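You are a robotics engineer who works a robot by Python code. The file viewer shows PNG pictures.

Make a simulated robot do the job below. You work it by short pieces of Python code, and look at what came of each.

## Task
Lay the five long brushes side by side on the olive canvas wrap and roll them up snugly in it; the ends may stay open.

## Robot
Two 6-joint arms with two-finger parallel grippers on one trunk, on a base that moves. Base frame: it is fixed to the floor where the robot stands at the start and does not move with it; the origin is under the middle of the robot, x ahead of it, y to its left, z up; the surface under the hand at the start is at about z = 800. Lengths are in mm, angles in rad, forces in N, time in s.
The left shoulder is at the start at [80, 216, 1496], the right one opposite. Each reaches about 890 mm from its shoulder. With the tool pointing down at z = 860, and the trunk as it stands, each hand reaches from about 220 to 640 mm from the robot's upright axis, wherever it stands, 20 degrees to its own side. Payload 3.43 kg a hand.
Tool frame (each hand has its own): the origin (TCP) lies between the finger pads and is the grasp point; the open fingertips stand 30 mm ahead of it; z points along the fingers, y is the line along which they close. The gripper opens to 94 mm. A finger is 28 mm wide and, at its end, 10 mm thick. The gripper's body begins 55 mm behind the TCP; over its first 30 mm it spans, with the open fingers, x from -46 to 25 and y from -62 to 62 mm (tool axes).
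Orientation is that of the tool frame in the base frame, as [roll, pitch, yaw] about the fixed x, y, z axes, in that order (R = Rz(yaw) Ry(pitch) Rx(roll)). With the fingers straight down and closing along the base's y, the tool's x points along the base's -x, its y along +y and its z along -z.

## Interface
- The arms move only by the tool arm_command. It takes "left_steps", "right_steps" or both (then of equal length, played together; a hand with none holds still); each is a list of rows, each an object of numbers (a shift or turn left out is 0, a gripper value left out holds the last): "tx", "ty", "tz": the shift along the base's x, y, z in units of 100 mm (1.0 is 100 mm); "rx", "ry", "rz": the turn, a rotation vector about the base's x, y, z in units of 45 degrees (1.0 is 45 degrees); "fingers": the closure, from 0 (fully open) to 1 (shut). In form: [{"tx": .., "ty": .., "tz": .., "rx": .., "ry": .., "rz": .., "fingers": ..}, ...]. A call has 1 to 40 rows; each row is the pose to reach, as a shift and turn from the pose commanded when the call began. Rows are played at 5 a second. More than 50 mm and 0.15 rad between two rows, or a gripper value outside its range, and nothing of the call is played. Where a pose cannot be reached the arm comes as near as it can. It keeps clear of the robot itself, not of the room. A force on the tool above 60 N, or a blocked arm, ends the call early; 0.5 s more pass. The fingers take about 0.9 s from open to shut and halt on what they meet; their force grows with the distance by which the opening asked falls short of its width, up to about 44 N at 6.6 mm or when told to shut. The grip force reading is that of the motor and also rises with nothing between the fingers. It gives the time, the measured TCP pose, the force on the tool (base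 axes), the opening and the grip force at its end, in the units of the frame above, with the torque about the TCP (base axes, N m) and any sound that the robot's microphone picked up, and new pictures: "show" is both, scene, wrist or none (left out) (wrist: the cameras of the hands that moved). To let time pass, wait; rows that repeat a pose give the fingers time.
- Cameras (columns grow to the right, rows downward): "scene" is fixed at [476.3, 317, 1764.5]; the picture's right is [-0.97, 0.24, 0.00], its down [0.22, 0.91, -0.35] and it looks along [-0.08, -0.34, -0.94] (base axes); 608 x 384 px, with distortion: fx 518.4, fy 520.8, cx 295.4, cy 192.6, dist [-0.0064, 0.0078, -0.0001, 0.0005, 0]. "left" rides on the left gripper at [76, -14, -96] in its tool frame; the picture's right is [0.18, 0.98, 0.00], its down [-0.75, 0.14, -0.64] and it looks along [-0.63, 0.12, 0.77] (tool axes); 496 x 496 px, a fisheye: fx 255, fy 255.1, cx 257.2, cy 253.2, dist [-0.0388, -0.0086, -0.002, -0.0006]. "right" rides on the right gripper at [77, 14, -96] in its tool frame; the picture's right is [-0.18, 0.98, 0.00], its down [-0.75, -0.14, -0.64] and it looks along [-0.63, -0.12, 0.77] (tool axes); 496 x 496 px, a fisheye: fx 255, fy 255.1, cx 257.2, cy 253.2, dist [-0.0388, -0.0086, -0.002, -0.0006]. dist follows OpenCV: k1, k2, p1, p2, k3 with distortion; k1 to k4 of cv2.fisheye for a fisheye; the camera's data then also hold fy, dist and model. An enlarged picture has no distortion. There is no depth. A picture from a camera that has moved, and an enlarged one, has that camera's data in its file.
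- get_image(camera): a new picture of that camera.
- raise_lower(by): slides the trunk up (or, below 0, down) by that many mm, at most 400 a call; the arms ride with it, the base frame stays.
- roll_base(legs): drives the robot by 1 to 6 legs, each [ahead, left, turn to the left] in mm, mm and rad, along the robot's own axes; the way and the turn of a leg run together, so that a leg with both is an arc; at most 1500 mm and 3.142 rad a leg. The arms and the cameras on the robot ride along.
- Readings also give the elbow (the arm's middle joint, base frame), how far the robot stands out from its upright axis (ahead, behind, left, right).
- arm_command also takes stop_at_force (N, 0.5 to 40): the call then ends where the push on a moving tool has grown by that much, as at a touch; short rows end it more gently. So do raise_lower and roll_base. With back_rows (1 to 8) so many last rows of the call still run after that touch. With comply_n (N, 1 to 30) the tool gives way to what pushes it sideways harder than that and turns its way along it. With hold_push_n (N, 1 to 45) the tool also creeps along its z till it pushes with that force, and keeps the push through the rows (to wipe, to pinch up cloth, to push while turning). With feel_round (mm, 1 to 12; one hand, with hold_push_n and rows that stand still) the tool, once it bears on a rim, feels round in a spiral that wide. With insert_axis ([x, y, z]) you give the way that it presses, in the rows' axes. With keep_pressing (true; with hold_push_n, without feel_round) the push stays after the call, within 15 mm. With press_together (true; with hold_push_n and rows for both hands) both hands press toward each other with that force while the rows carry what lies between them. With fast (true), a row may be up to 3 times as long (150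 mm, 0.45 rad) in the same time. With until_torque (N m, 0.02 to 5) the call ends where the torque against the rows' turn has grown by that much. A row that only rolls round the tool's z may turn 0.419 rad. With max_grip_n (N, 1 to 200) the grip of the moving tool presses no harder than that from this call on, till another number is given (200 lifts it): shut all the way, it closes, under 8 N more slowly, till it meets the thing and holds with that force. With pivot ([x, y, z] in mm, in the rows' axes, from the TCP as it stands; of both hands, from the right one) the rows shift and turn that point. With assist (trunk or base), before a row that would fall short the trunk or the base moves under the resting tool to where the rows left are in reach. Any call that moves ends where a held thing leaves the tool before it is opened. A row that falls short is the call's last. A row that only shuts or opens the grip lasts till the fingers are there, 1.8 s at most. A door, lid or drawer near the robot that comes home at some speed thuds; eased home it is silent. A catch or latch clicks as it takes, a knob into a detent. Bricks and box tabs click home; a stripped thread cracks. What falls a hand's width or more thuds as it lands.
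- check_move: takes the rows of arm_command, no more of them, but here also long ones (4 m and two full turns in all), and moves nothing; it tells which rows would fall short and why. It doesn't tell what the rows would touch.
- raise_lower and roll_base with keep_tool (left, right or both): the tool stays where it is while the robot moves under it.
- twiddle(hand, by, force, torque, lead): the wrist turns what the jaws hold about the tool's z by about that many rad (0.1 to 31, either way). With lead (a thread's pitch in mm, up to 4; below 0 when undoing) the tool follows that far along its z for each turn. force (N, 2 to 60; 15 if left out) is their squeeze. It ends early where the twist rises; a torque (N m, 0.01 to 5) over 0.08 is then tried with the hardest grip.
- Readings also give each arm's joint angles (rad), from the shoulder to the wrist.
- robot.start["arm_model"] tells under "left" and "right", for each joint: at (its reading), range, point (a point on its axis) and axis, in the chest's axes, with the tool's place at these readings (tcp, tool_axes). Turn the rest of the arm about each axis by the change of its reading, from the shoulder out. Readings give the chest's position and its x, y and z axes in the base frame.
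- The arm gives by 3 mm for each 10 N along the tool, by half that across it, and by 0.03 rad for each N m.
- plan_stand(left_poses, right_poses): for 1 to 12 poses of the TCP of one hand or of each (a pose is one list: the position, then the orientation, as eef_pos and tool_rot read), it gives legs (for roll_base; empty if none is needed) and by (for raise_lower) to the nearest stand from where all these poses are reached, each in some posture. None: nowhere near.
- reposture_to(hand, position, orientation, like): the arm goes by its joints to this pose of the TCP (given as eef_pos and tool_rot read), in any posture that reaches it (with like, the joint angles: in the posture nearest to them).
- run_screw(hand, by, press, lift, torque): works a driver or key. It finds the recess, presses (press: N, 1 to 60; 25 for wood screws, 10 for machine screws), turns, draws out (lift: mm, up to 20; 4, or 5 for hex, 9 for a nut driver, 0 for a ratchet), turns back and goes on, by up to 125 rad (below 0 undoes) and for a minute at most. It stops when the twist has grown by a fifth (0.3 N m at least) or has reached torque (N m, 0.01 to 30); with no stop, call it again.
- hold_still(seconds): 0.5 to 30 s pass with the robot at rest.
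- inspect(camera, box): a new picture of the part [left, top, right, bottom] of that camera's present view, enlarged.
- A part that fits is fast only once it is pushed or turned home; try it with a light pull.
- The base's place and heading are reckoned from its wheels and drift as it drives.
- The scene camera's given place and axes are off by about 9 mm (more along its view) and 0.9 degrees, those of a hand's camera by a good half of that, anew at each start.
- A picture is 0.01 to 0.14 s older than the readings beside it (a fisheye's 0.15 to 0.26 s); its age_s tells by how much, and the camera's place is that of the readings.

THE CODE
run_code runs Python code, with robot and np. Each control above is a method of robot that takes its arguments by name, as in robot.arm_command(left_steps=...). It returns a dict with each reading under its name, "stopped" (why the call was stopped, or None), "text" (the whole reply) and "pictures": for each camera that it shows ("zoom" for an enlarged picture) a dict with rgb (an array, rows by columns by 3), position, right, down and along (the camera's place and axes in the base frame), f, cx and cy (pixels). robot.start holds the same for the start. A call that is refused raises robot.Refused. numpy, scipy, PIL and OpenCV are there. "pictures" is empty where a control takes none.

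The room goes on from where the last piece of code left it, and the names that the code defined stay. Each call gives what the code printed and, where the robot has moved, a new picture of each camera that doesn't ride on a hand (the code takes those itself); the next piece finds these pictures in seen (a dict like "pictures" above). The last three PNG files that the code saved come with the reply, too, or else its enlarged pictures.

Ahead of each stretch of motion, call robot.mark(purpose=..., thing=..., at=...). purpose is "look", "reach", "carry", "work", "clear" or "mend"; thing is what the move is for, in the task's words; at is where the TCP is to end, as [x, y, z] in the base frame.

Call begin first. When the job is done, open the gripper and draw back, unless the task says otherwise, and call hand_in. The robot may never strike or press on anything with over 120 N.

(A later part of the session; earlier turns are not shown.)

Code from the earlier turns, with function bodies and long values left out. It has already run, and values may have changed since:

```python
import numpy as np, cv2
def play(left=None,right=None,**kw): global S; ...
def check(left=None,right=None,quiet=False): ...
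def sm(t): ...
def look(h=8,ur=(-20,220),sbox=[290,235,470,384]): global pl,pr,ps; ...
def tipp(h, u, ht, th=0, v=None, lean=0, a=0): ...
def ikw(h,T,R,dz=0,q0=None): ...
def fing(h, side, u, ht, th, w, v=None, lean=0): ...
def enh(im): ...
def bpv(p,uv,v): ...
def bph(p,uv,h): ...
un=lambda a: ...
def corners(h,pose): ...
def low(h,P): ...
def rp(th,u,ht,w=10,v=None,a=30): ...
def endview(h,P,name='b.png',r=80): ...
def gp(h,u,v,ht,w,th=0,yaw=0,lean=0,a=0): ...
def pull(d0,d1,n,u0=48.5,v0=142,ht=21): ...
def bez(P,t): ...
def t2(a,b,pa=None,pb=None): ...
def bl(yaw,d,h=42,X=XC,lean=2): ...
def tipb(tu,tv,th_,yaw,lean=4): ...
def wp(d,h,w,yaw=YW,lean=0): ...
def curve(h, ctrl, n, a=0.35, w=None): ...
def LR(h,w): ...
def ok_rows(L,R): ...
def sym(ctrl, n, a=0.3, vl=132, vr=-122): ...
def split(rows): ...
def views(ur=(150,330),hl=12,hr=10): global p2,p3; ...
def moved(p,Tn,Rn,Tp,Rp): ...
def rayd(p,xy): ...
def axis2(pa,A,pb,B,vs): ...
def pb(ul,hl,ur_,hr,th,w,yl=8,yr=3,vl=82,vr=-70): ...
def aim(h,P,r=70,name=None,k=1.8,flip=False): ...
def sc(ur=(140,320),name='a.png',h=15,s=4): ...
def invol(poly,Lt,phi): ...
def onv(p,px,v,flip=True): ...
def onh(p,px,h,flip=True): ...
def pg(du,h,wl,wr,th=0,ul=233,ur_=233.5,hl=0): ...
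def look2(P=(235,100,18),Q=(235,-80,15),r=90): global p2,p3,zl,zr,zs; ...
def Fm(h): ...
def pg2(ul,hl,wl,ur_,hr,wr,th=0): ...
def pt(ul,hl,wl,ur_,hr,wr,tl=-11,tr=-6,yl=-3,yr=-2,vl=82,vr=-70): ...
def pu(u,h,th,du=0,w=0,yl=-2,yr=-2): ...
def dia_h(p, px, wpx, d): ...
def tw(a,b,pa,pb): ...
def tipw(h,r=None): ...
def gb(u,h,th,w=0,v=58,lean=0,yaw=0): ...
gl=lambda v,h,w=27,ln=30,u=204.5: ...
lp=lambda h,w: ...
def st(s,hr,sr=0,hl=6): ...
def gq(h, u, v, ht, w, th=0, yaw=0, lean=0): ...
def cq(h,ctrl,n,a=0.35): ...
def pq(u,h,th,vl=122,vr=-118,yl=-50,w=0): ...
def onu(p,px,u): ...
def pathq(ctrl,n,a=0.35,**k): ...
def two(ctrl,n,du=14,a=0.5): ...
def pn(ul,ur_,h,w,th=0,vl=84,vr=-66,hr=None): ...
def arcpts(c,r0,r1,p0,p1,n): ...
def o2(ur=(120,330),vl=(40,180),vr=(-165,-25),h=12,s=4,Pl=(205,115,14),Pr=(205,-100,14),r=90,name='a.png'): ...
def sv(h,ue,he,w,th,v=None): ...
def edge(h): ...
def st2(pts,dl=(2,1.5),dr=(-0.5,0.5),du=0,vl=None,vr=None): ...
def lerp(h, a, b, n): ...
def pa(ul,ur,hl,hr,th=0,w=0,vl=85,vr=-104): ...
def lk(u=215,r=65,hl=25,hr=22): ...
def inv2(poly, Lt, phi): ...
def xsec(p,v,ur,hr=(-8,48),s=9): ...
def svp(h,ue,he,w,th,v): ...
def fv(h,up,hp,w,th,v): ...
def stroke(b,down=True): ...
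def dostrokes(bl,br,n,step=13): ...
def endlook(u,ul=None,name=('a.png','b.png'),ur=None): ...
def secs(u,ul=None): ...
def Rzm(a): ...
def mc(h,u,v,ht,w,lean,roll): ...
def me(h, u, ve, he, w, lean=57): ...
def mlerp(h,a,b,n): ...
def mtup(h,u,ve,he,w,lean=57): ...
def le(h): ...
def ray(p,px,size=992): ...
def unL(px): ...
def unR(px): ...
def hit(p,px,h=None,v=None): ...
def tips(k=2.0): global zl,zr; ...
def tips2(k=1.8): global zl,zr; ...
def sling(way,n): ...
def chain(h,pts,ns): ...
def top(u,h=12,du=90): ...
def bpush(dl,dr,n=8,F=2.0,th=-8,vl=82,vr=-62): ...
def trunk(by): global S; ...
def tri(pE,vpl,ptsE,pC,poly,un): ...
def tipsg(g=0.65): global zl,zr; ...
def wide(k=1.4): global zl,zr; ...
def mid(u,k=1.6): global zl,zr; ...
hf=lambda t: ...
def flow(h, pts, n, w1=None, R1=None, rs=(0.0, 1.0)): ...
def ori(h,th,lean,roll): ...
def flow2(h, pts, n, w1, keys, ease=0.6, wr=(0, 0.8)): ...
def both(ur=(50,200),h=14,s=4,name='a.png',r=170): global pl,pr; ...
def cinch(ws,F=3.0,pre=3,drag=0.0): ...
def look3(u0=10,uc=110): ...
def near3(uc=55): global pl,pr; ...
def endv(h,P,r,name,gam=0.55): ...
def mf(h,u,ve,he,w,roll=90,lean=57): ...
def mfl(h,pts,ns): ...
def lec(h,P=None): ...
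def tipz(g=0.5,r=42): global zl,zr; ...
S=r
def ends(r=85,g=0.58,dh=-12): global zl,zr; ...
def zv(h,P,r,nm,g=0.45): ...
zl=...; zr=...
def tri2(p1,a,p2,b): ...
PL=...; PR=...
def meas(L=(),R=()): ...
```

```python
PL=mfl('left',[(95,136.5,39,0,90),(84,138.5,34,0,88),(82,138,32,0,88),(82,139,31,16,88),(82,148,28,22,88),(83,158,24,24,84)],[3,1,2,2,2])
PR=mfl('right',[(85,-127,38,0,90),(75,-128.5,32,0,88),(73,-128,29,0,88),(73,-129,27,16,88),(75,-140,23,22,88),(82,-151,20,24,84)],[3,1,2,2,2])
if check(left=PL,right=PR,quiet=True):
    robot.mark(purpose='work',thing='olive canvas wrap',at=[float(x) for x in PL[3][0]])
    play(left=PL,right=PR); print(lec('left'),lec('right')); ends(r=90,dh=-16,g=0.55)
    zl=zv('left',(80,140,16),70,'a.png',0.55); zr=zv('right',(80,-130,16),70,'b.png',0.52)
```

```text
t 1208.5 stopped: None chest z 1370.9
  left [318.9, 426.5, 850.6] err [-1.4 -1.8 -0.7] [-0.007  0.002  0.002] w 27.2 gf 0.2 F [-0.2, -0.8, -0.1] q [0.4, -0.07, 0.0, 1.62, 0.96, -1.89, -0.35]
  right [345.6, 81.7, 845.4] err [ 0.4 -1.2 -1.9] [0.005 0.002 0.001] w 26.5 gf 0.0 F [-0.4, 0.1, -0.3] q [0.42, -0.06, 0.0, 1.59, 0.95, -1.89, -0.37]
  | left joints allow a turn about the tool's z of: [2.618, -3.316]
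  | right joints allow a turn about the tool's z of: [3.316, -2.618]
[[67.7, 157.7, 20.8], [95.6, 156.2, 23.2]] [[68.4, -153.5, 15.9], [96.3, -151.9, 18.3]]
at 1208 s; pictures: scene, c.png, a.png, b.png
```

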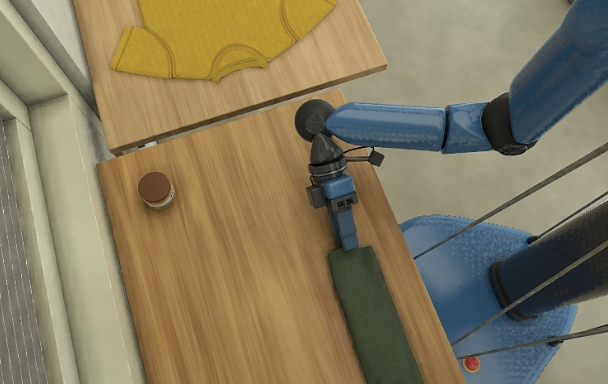

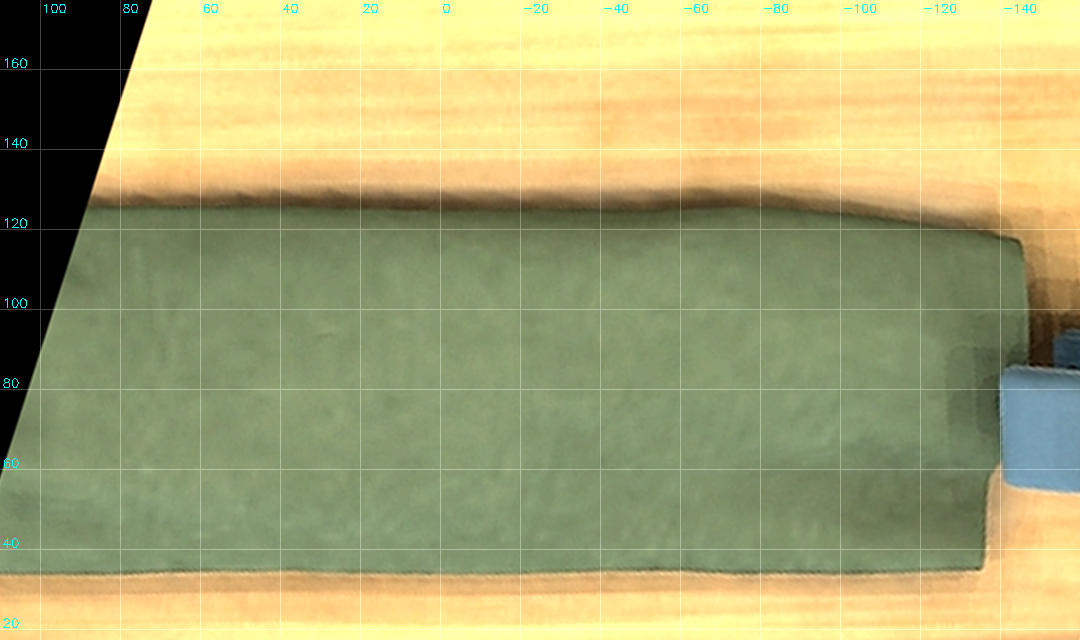

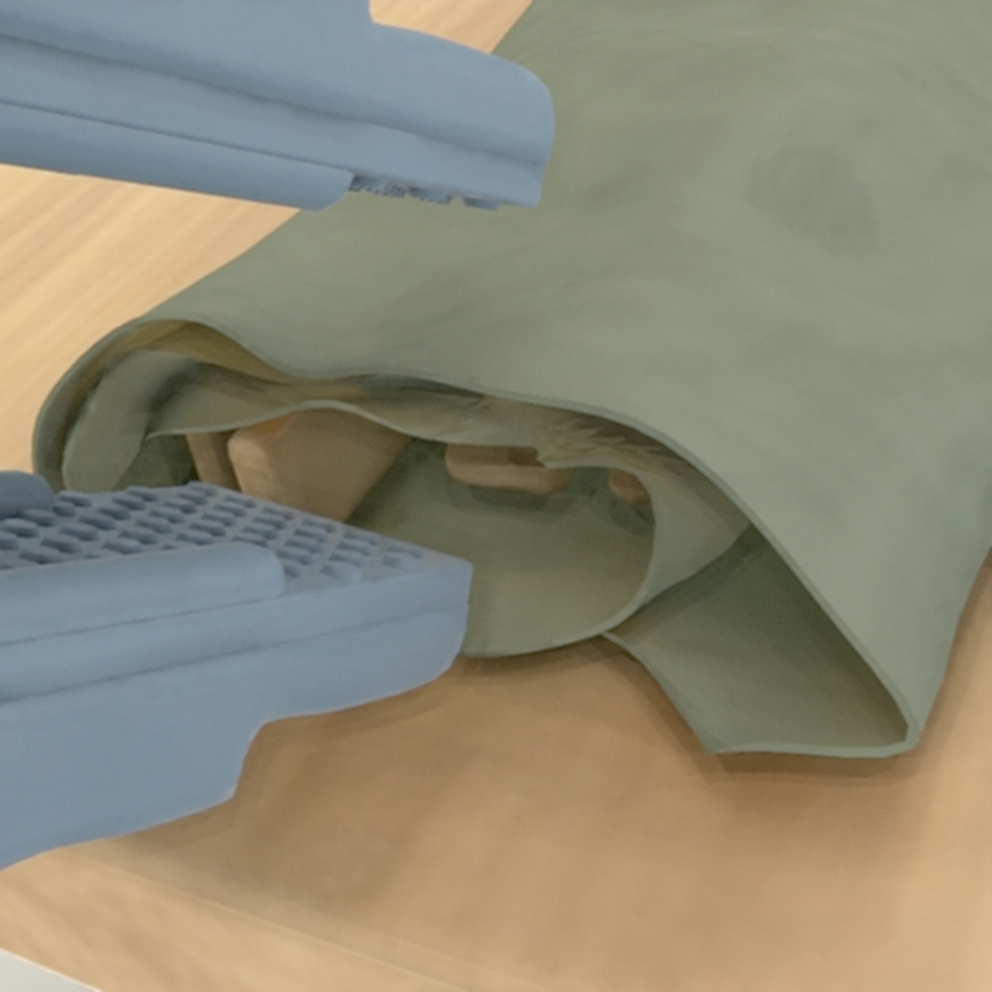

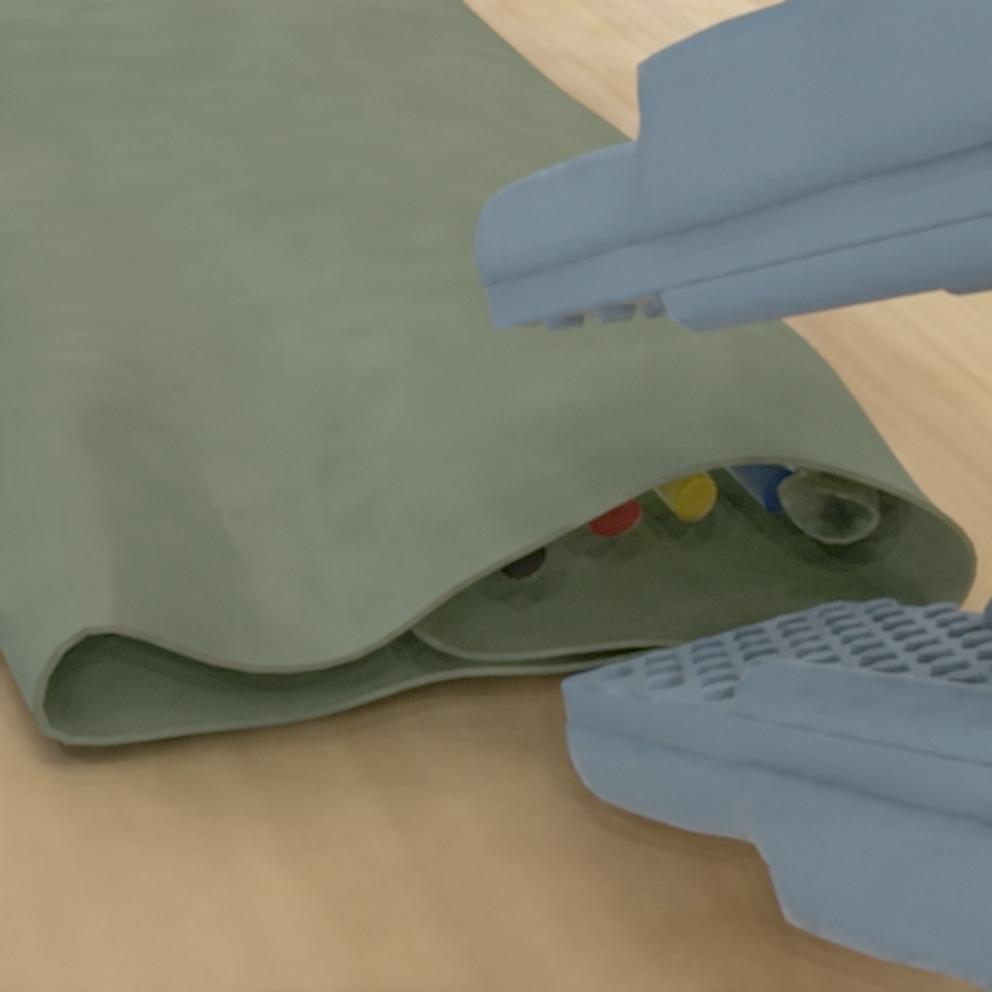

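```python
for nm,px in (('outer',(680,450)),('outer',(560,402)),('outer',(400,376)),('outer dip',(300,376)),('outer apex',(175,320)),('nose',(35,440)),('in near',(655,530)),('in top',(600,465)),('in top',(470,445)),('in apex',(320,403)),('in',(180,430)),('red',(510,485)),('black',(625,492)),('yellow',(232,440))):
    print('L',nm,[hit(zl,unL(px),v=v).tolist() for v in (132,138,144)])
meas((('in bottom',(520,655),2),('yellow',(232,440),17.5)),(('in bottom',(490,655),2),('black',(522,563),9),('red',(615,517),11),('yellow',(692,497),11),('blue',(775,490),11)))
for nm,px in (('outer',(330,665)),('outer',(450,597)),('outer',(600,513)),('outer apex',(760,461)),('nose',(975,565)),('in near',(412,628)),('curl',(830,543))):
    print('R',nm,[hit(zr,unR(px),v=v).tolist() for v in (-128,-134,-140)])
```

```text
L outer [[59.9, 132.0, 17.0], [57.0, 138.0, 21.6], [54.1, 144.0, 26.1]]
L outer [[70.8, 132.0, 20.9], [67.3, 138.0, 25.3], [63.8, 144.0, 29.6]]
L outer [[87.8, 132.0, 22.1], [83.4, 138.0, 26.3], [79.0, 144.0, 30.6]]
L outer dip [[100.3, 132.0, 20.7], [95.3, 138.0, 25.1], [90.2, 144.0, 29.4]]
L outer apex [[115.2, 132.0, 26.5], [109.4, 138.0, 30.6], [103.6, 144.0, 34.6]]
L nose [[145.7, 132.0, 6.3], [138.2, 138.0, 11.4], [130.7, 144.0, 16.5]]
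L in near [[63.6, 132.0, 7.2], [60.5, 138.0, 12.3], [57.4, 144.0, 17.4]]
L in top [[68.0, 132.0, 14.1], [64.6, 138.0, 18.8], [61.3, 144.0, 23.5]]
L in top [[81.6, 132.0, 14.5], [77.6, 138.0, 19.2], [73.5, 144.0, 23.9]]
L in apex [[98.7, 132.0, 17.5], [93.7, 138.0, 22.0], [88.8, 144.0, 26.6]]
L in [[120.0, 132.0, 11.2], [113.9, 138.0, 16.1], [107.8, 144.0, 20.9]]
L red [[78.1, 132.0, 10.1], [74.2, 138.0, 15.1], [70.4, 144.0, 20.0]]
L black [[66.0, 132.0, 11.3], [62.7, 138.0, 16.2], [59.5, 144.0, 21.0]]
L yellow [[112.6, 132.0, 10.8], [106.9, 138.0, 15.7], [101.2, 144.0, 20.6]]
L in bottom [ 71.6 146.7   2. ]
L yellow [104.8 140.2  17.5]
R in bottom [  73.3 -134.5    2. ]
R black [  77.3 -130.     9. ]
R red [  88.2 -126.7   11. ]
R yellow [  98.3 -124.4   11. ]
R blue [ 108.6 -124.6   11. ]
R outer [[60.9, -128.0, -1.7], [58.6, -134.0, 3.2], [56.4, -140.0, 8.2]]
R outer [[71.5, -128.0, 4.5], [68.7, -134.0, 9.1], [65.9, -140.0, 13.7]]
R outer [[85.7, -128.0, 12.6], [82.2, -134.0, 16.8], [78.6, -140.0, 21.0]]
R outer apex [[103.1, -128.0, 17.2], [98.7, -134.0, 21.2], [94.3, -140.0, 25.2]]
R nose [[139.2, -128.0, -0.9], [133.0, -134.0, 4.0], [126.7, -140.0, 8.9]]
R in near [[68.2, -128.0, 1.3], [65.6, -134.0, 6.1], [63.0, -140.0, 10.9]]
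R curl [[115.5, -128.0, 5.3], [110.4, -134.0, 9.9], [105.3, -140.0, 14.5]]
at 1208 s; pictures: none, as the robot has not moved
```

```python
PL=mfl('left',[(83,158,24,24,84),(79,150,17.5,24,80),(78.5,144,16,24,78),(78,136,16.5,24,78),(76.5,134,20,24,76)],[2,2,3,2])
PR=mfl('right',[(82,-151,20,24,84),(84,-145,15.5,24,76),(84.5,-139,14,24,73),(84.5,-131,14,24,72),(83.5,-129.5,18.5,24,72)],[2,2,3,2])
print(low('left',PL),low('right',PR))
if check(left=PL,right=PR,quiet=True):
    robot.mark(purpose='reach',thing='olive canvas wrap',at=[float(x) for x in PL[-1][0]])
    play(left=PL,right=PR); print(lec('left'),lec('right')); tipz(r=52)
```

```text
[12.7, 9.1, 8.2, 7.3, 7.4, 7.6, 7.8, 9.3, 10.9] [9.3, 6.4, 5.4, 4.5, 4.4, 4.4, 4.3, 6.6, 8.8]
t 1210.7 stopped: None chest z 1370.9
  left [312.7, 403.1, 846.9] err [-1.2 -0.8 -0.2] [-0.002  0.006  0.001] w 24.3 gf 0.0 F [0.6, -0.2, -0.7] q [0.34, -0.12, 0.0, 1.65, 0.96, -1.83, -0.46]
  right [341.9, 104.6, 843.8] err [-0.8  0.6 -1.6] [0.002 0.005 0.005] w 23.5 gf 0.0 F [-0.1, 0.1, 0.8] q [0.35, -0.09, 0.0, 1.61, 0.96, -1.84, -0.55]
  | left joints allow a turn about the tool's z of: [2.443, -3.316]
  | right joints allow a turn about the tool's z of: [3.491, -2.443]
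[[61.5, 135.2, 16.9], [88.7, 131.5, 22.4]] [[69.1, -131.0, 13.5], [95.8, -126.2, 20.7]]
at 1211 s; pictures: scene, a.png, b.png
```

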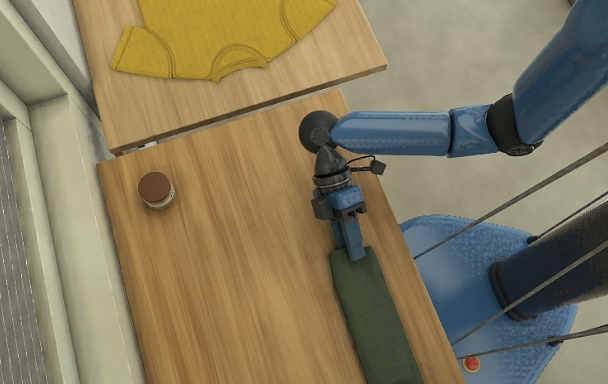

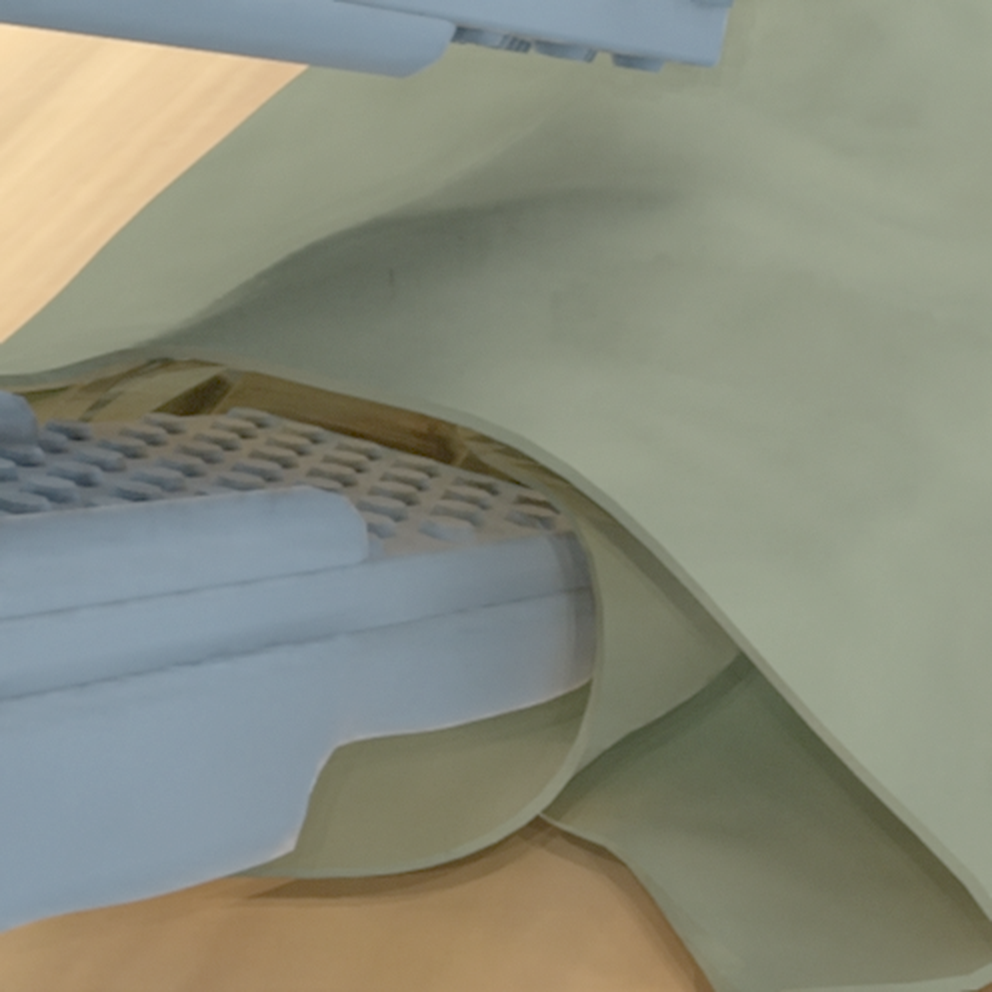

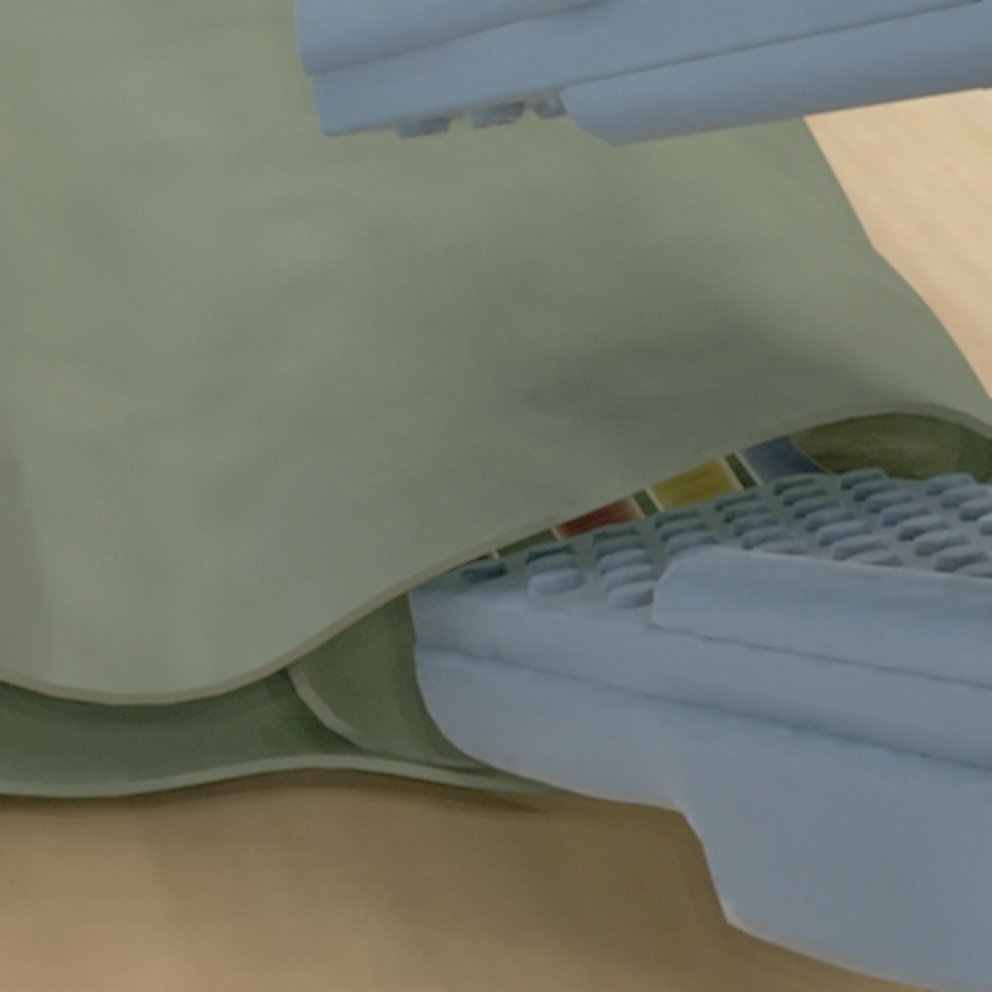

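```python
PL=mfl('left',[(76.5,134,20,24,76),(76.5,130.5,21,24,76)],[3])
PR=mfl('right',[(83.5,-129.5,18.5,24,72),(80,-127.5,21,24,72),(79.5,-121.5,22,24,72)],[1,2])
if check(left=PL,right=PR,quiet=True):
    play(left=PL,right=PR); print(lec('left'),lec('right')); tipz(r=52)
```

```text
t 1211.8 stopped: None chest z 1370.9
  left [311.8, 400.7, 847.1] err [-2.4  0.3 -1. ] [-0.002  0.006  0.001] w 24.3 gf 0.1 F [0.0, 0.7, 0.4] q [0.33, -0.12, 0.0, 1.65, 0.96, -1.83, -0.45]
  right [338.4, 111.0, 847.6] err [ 0.3 -0.6 -1.3] [0.002 0.005 0.005] w 23.5 gf 0.0 F [0.1, -0.9, -0.7] q [0.33, -0.1, 0.0, 1.64, 0.96, -1.83, -0.53]
  | left joints allow a turn about the tool's z of: [2.443, -3.316]
  | right joints allow a turn about the tool's z of: [3.491, -2.443]
[[60.4, 132.8, 17.1], [87.6, 129.2, 22.6]] [[66.1, -124.4, 17.3], [92.8, -119.5, 24.5]]
at 1212 s; pictures: scene, a.png, b.png
```

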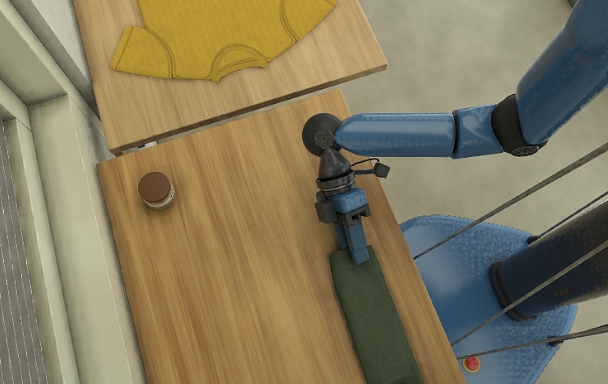

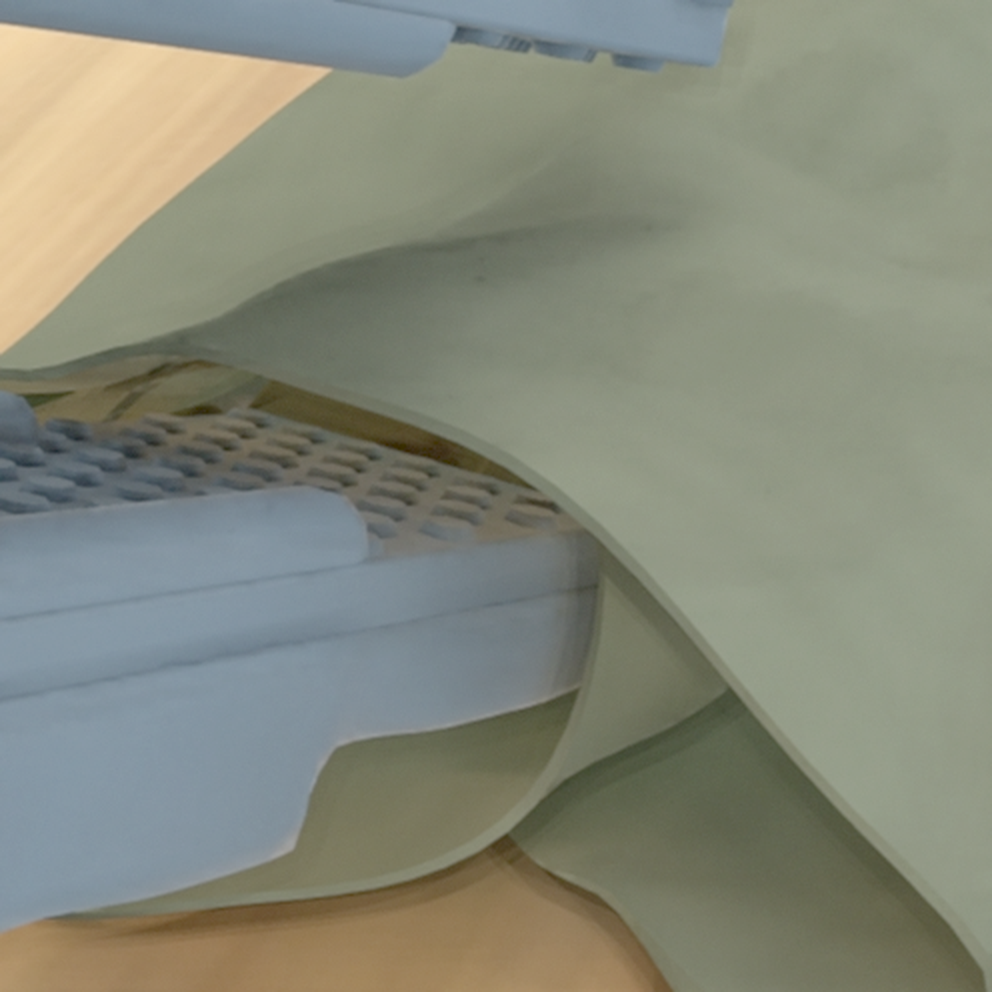

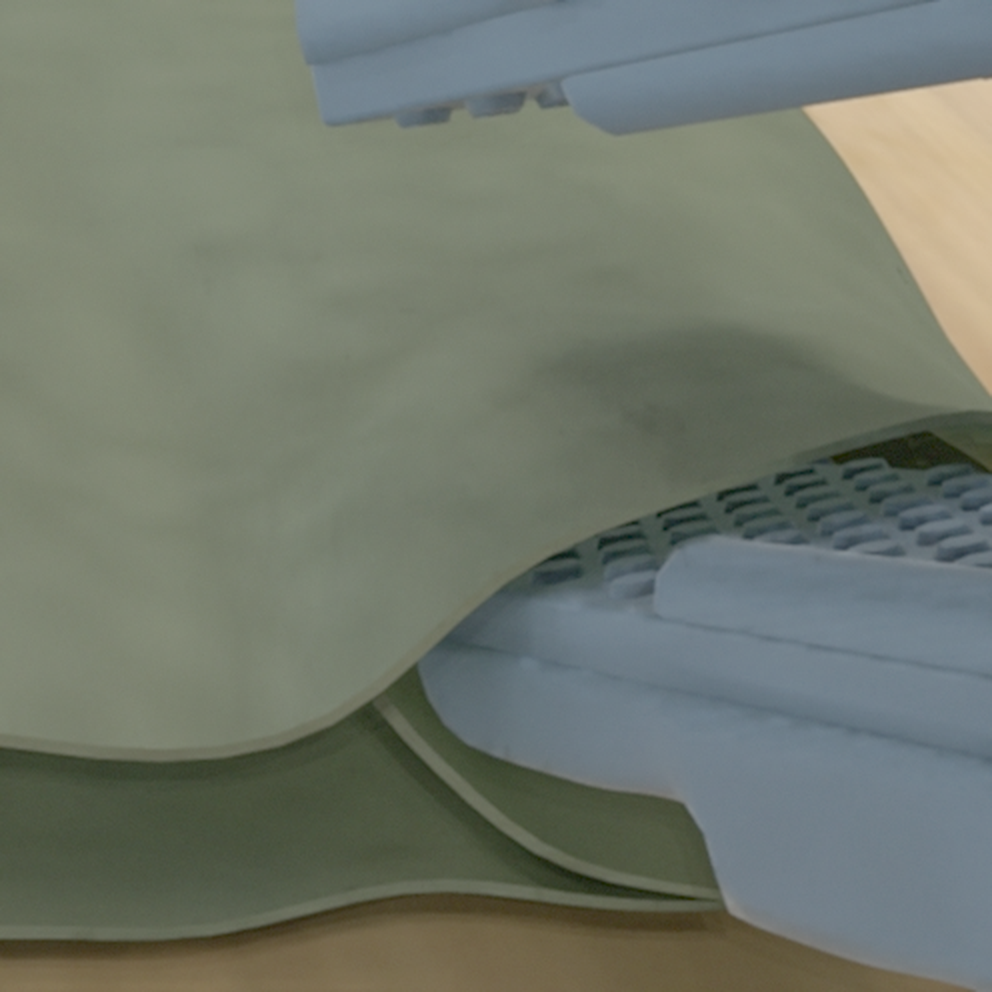

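```python
print(lec('left'),lec('right'))
ends(70,0.7,0) if False else None
```

```text
[[60.4, 132.8, 17.1], [87.6, 129.2, 22.6]] [[66.1, -124.4, 17.3], [92.8, -119.5, 24.5]]
at 1212 s; pictures: none, as the robot has not moved
```

```python
ends(60,0.58,-6)
```

```text
at 1212 s; pictures: a.png, b.png, c.png
```

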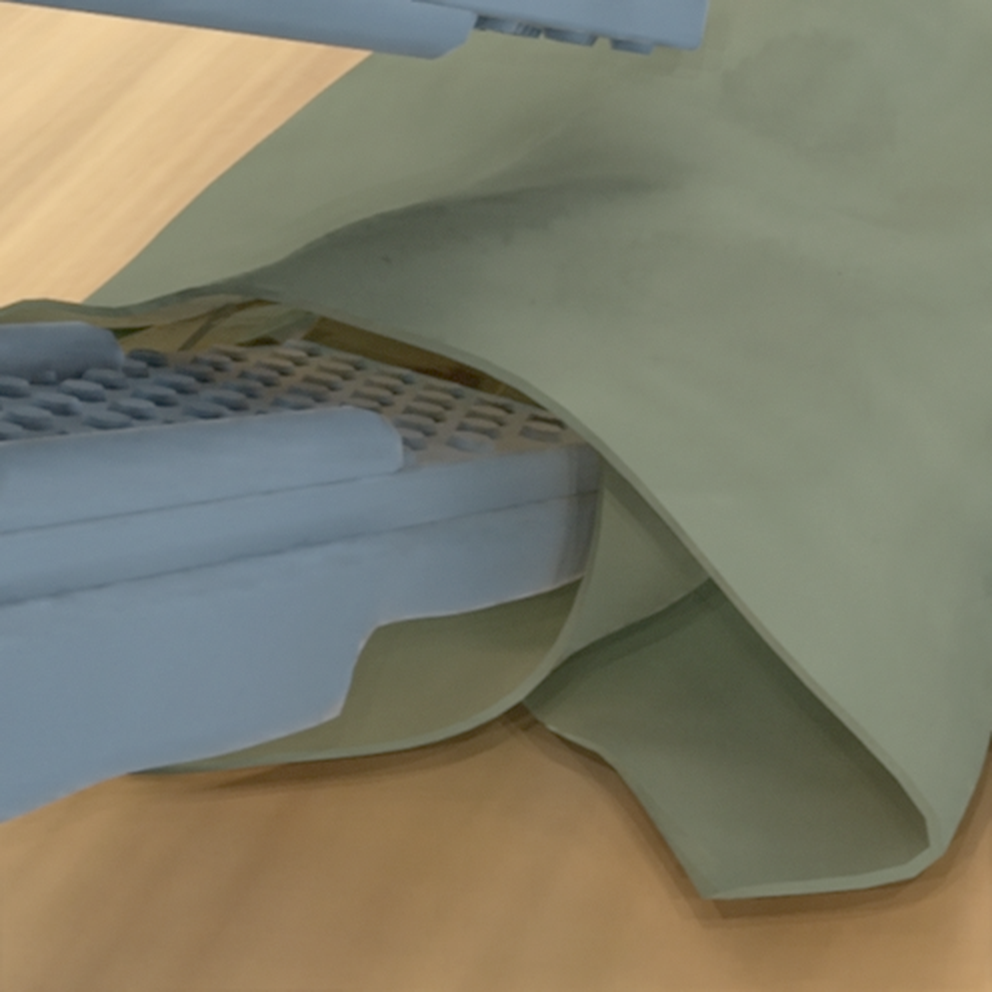

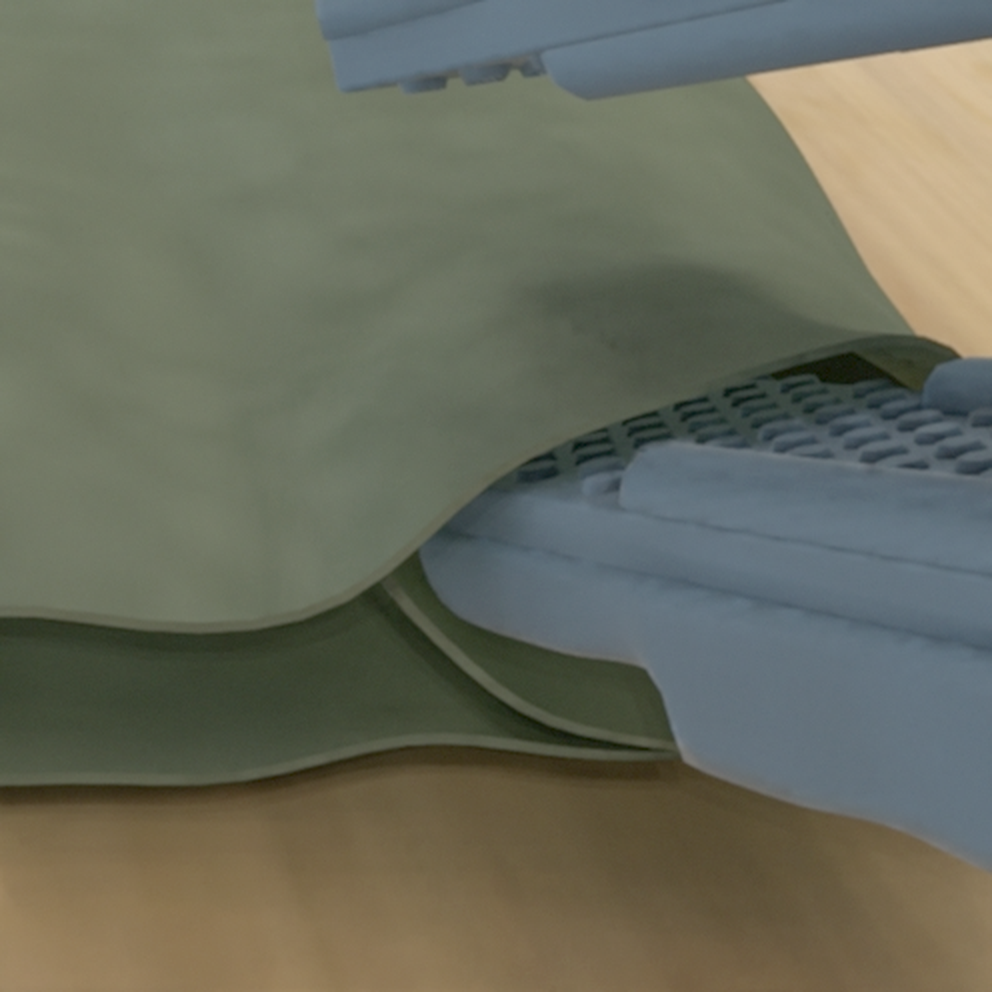

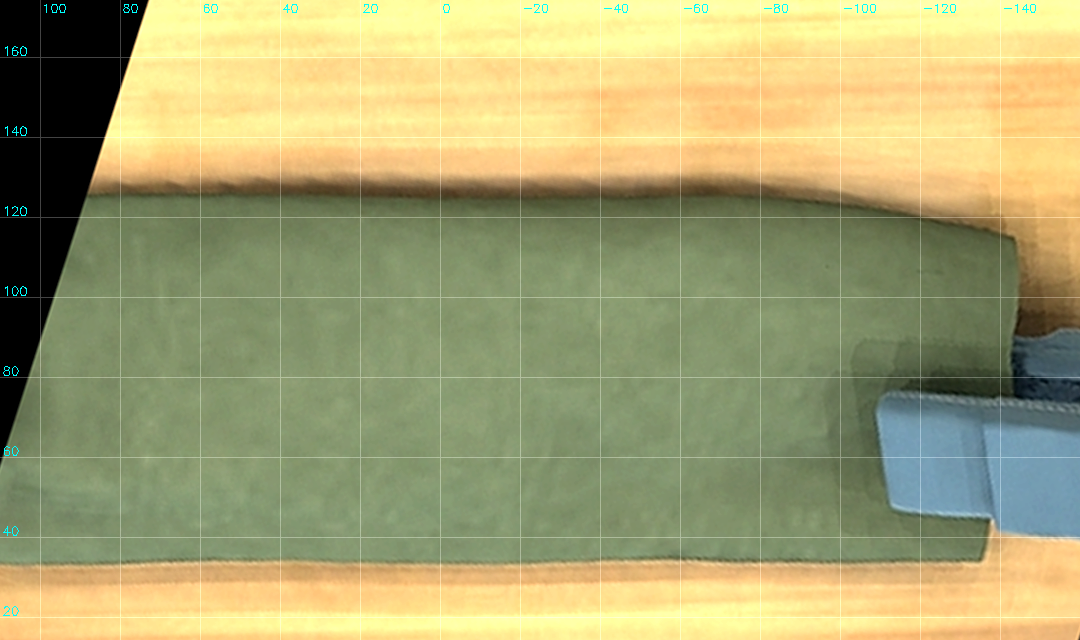

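```python
robot.mark(purpose='work',thing='olive canvas wrap: hold both top layers at the mouths',at=list(map(float,mf('left',76.5,129.5,23.5,0,76)[0])))
L=mfl('left',[(76.5,130.5,21,24,76),(76.5,129.5,22.5,12,76),(76.5,129.5,23.5,0,76),(76.5,129.5,23.5,0,76)],[2,2,3])
R=mfl('right',[(79.5,-121.5,22,24,72),(79.5,-120.5,23.5,12,72),(79.5,-120.5,25,0,72),(79.5,-120.5,25,0,72)],[2,2,3])
play(left=L,right=R)
print(lec('left'),lec('right'))
ends(70,0.58,-6)
```

```text
t 1213.8 stopped: None chest z 1370.9
  left [315.7, 405.3, 839.9] err [-1.  -0.7 -0.9] [-0.006  0.008  0.001] w 2.5 gf 44.2 F [-1.1, -2.6, 0.0] q [0.34, -0.1, 0.0, 1.61, 0.96, -1.82, -0.48]
  right [340.7, 107.8, 841.2] err [-1.5  1.1 -1.1] [0.006 0.007 0.003] w 1.9 gf 27.3 F [0.2, 1.3, 0.2] q [0.34, -0.09, 0.0, 1.6, 0.96, -1.83, -0.55]
  | left joints allow a turn about the tool's z of: [2.443, -3.491]
  | right joints allow a turn about the tool's z of: [3.491, -2.443]
[[62.0, 131.3, 18.9], [89.3, 127.7, 24.4]] [[64.9, -122.1, 19.7], [91.5, -117.3, 26.8]]
at 1214 s; pictures: scene, a.png, b.png, c.png
```

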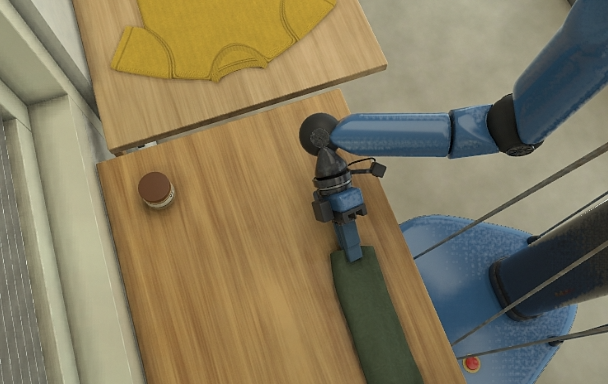

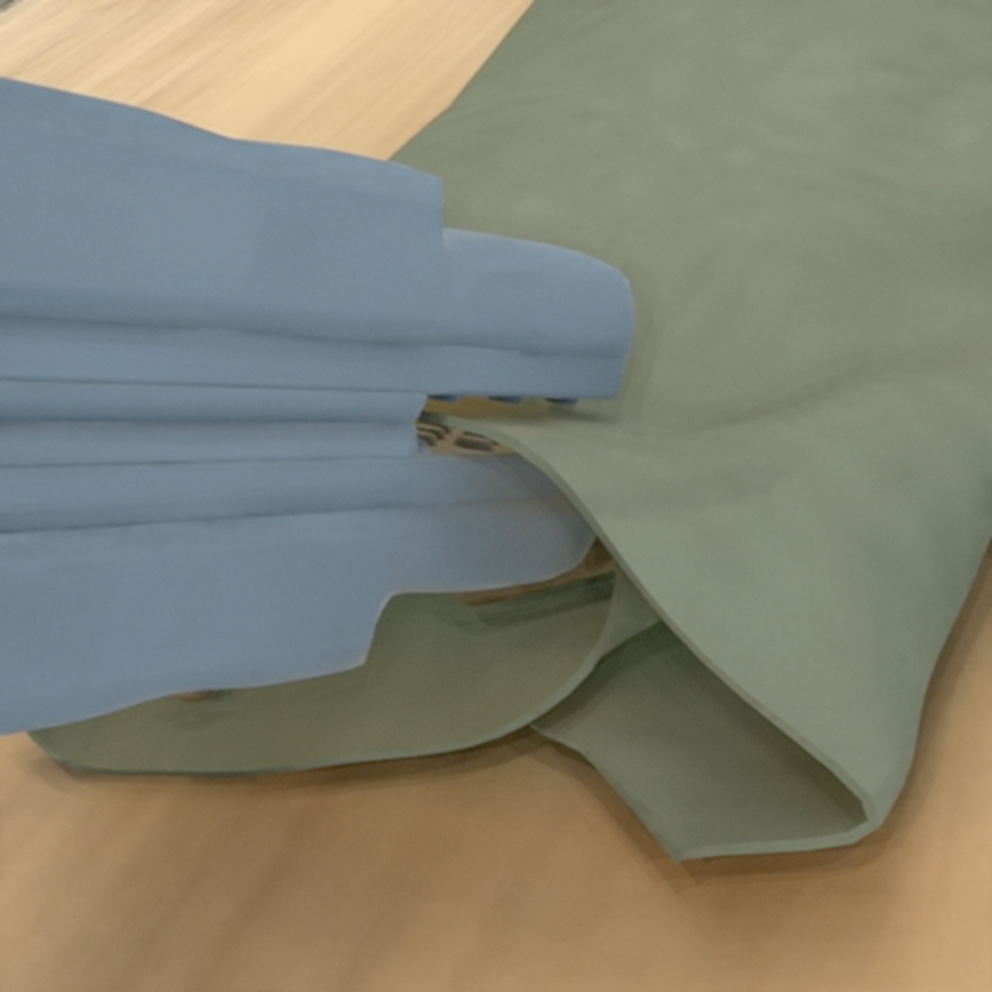

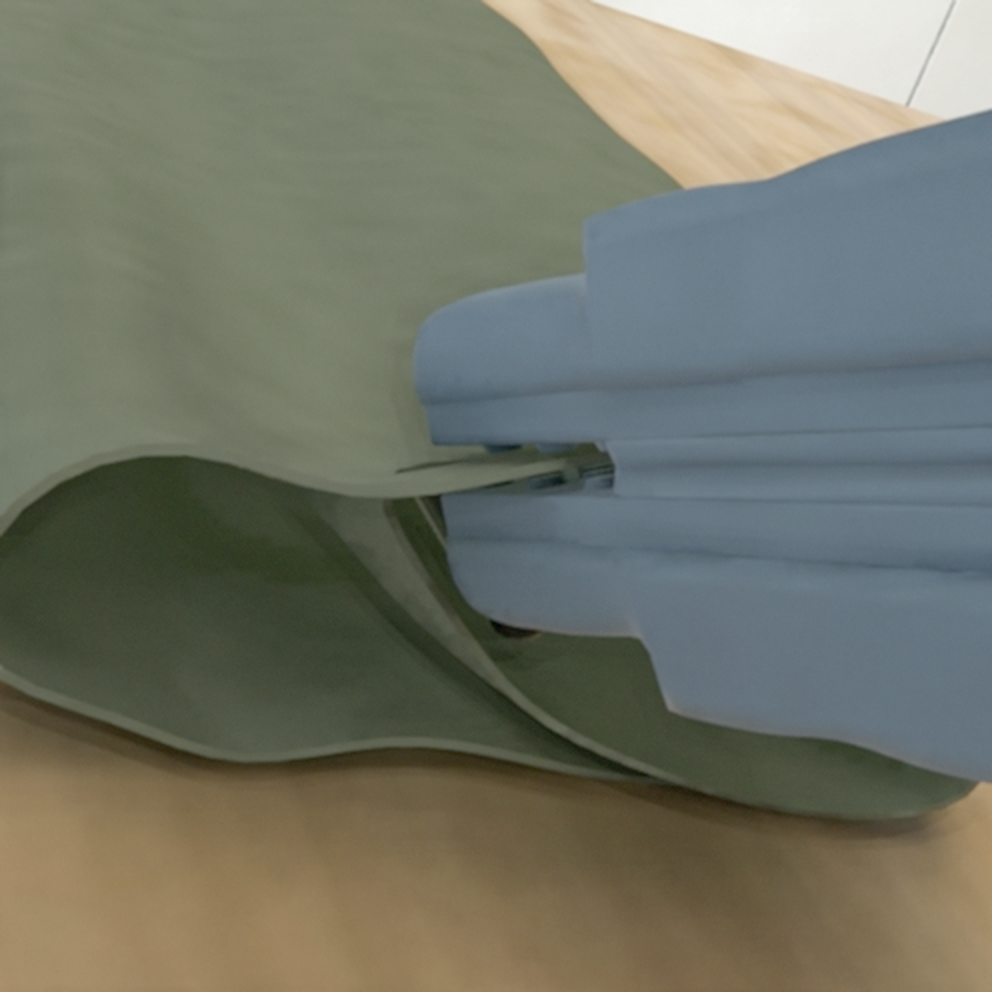

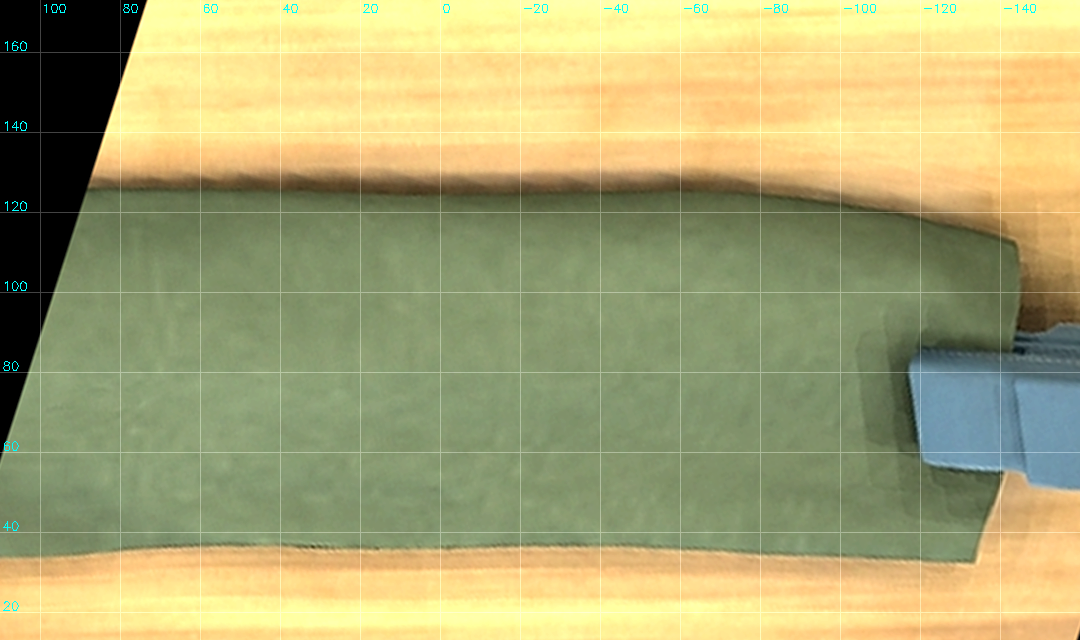

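```python
robot.mark(purpose='work',thing='olive canvas wrap: raise the roll to draw the outer turn snug',at=list(map(float,mf('left',78,131,47,0,90)[0])))
L=mfl('left',[(76.5,129.5,23.5,0,76),(77,130.2,33,0,83),(78,130.8,43,0,89),(78,131,47,0,90)],[3,3,2])
R=mfl('right',[(79.5,-120.5,25,0,72),(79.5,-121,34,0,81),(80,-121.5,43,0,88),(80,-121.7,47,0,90)],[3,3,2])
play(left=L,right=R)
print(lec('left'),lec('right'))
ends(80,0.58,-18)
```

```text
t 1215.7 stopped: None chest z 1370.9
  left [316.9, 405.6, 863.5] err [-1.2 -2.  -0.8] [ 0.     0.001 -0.003] w 2.5 gf 44.4 F [-0.1, -2.9, -1.0] q [0.34, -0.1, 0.0, 1.69, 0.97, -1.87, -0.18]
  right [343.3, 106.4, 862.2] err [ 0.5  0.8 -2.1] [ 0.003 -0.001  0.005] w 1.9 gf 27.1 F [-0.8, 1.9, -0.8] q [0.34, -0.1, 0.0, 1.68, 0.97, -1.87, -0.18]
  | left joints allow a turn about the tool's z of: [2.793, -3.142]
  | right joints allow a turn about the tool's z of: [3.142, -2.793]
[[62.6, 129.9, 45.1], [90.6, 129.8, 45.1]] [[66.5, -121.4, 44.1], [94.5, -121.3, 44.1]]
at 1216 s; pictures: scene, a.png, b.png, c.png
```

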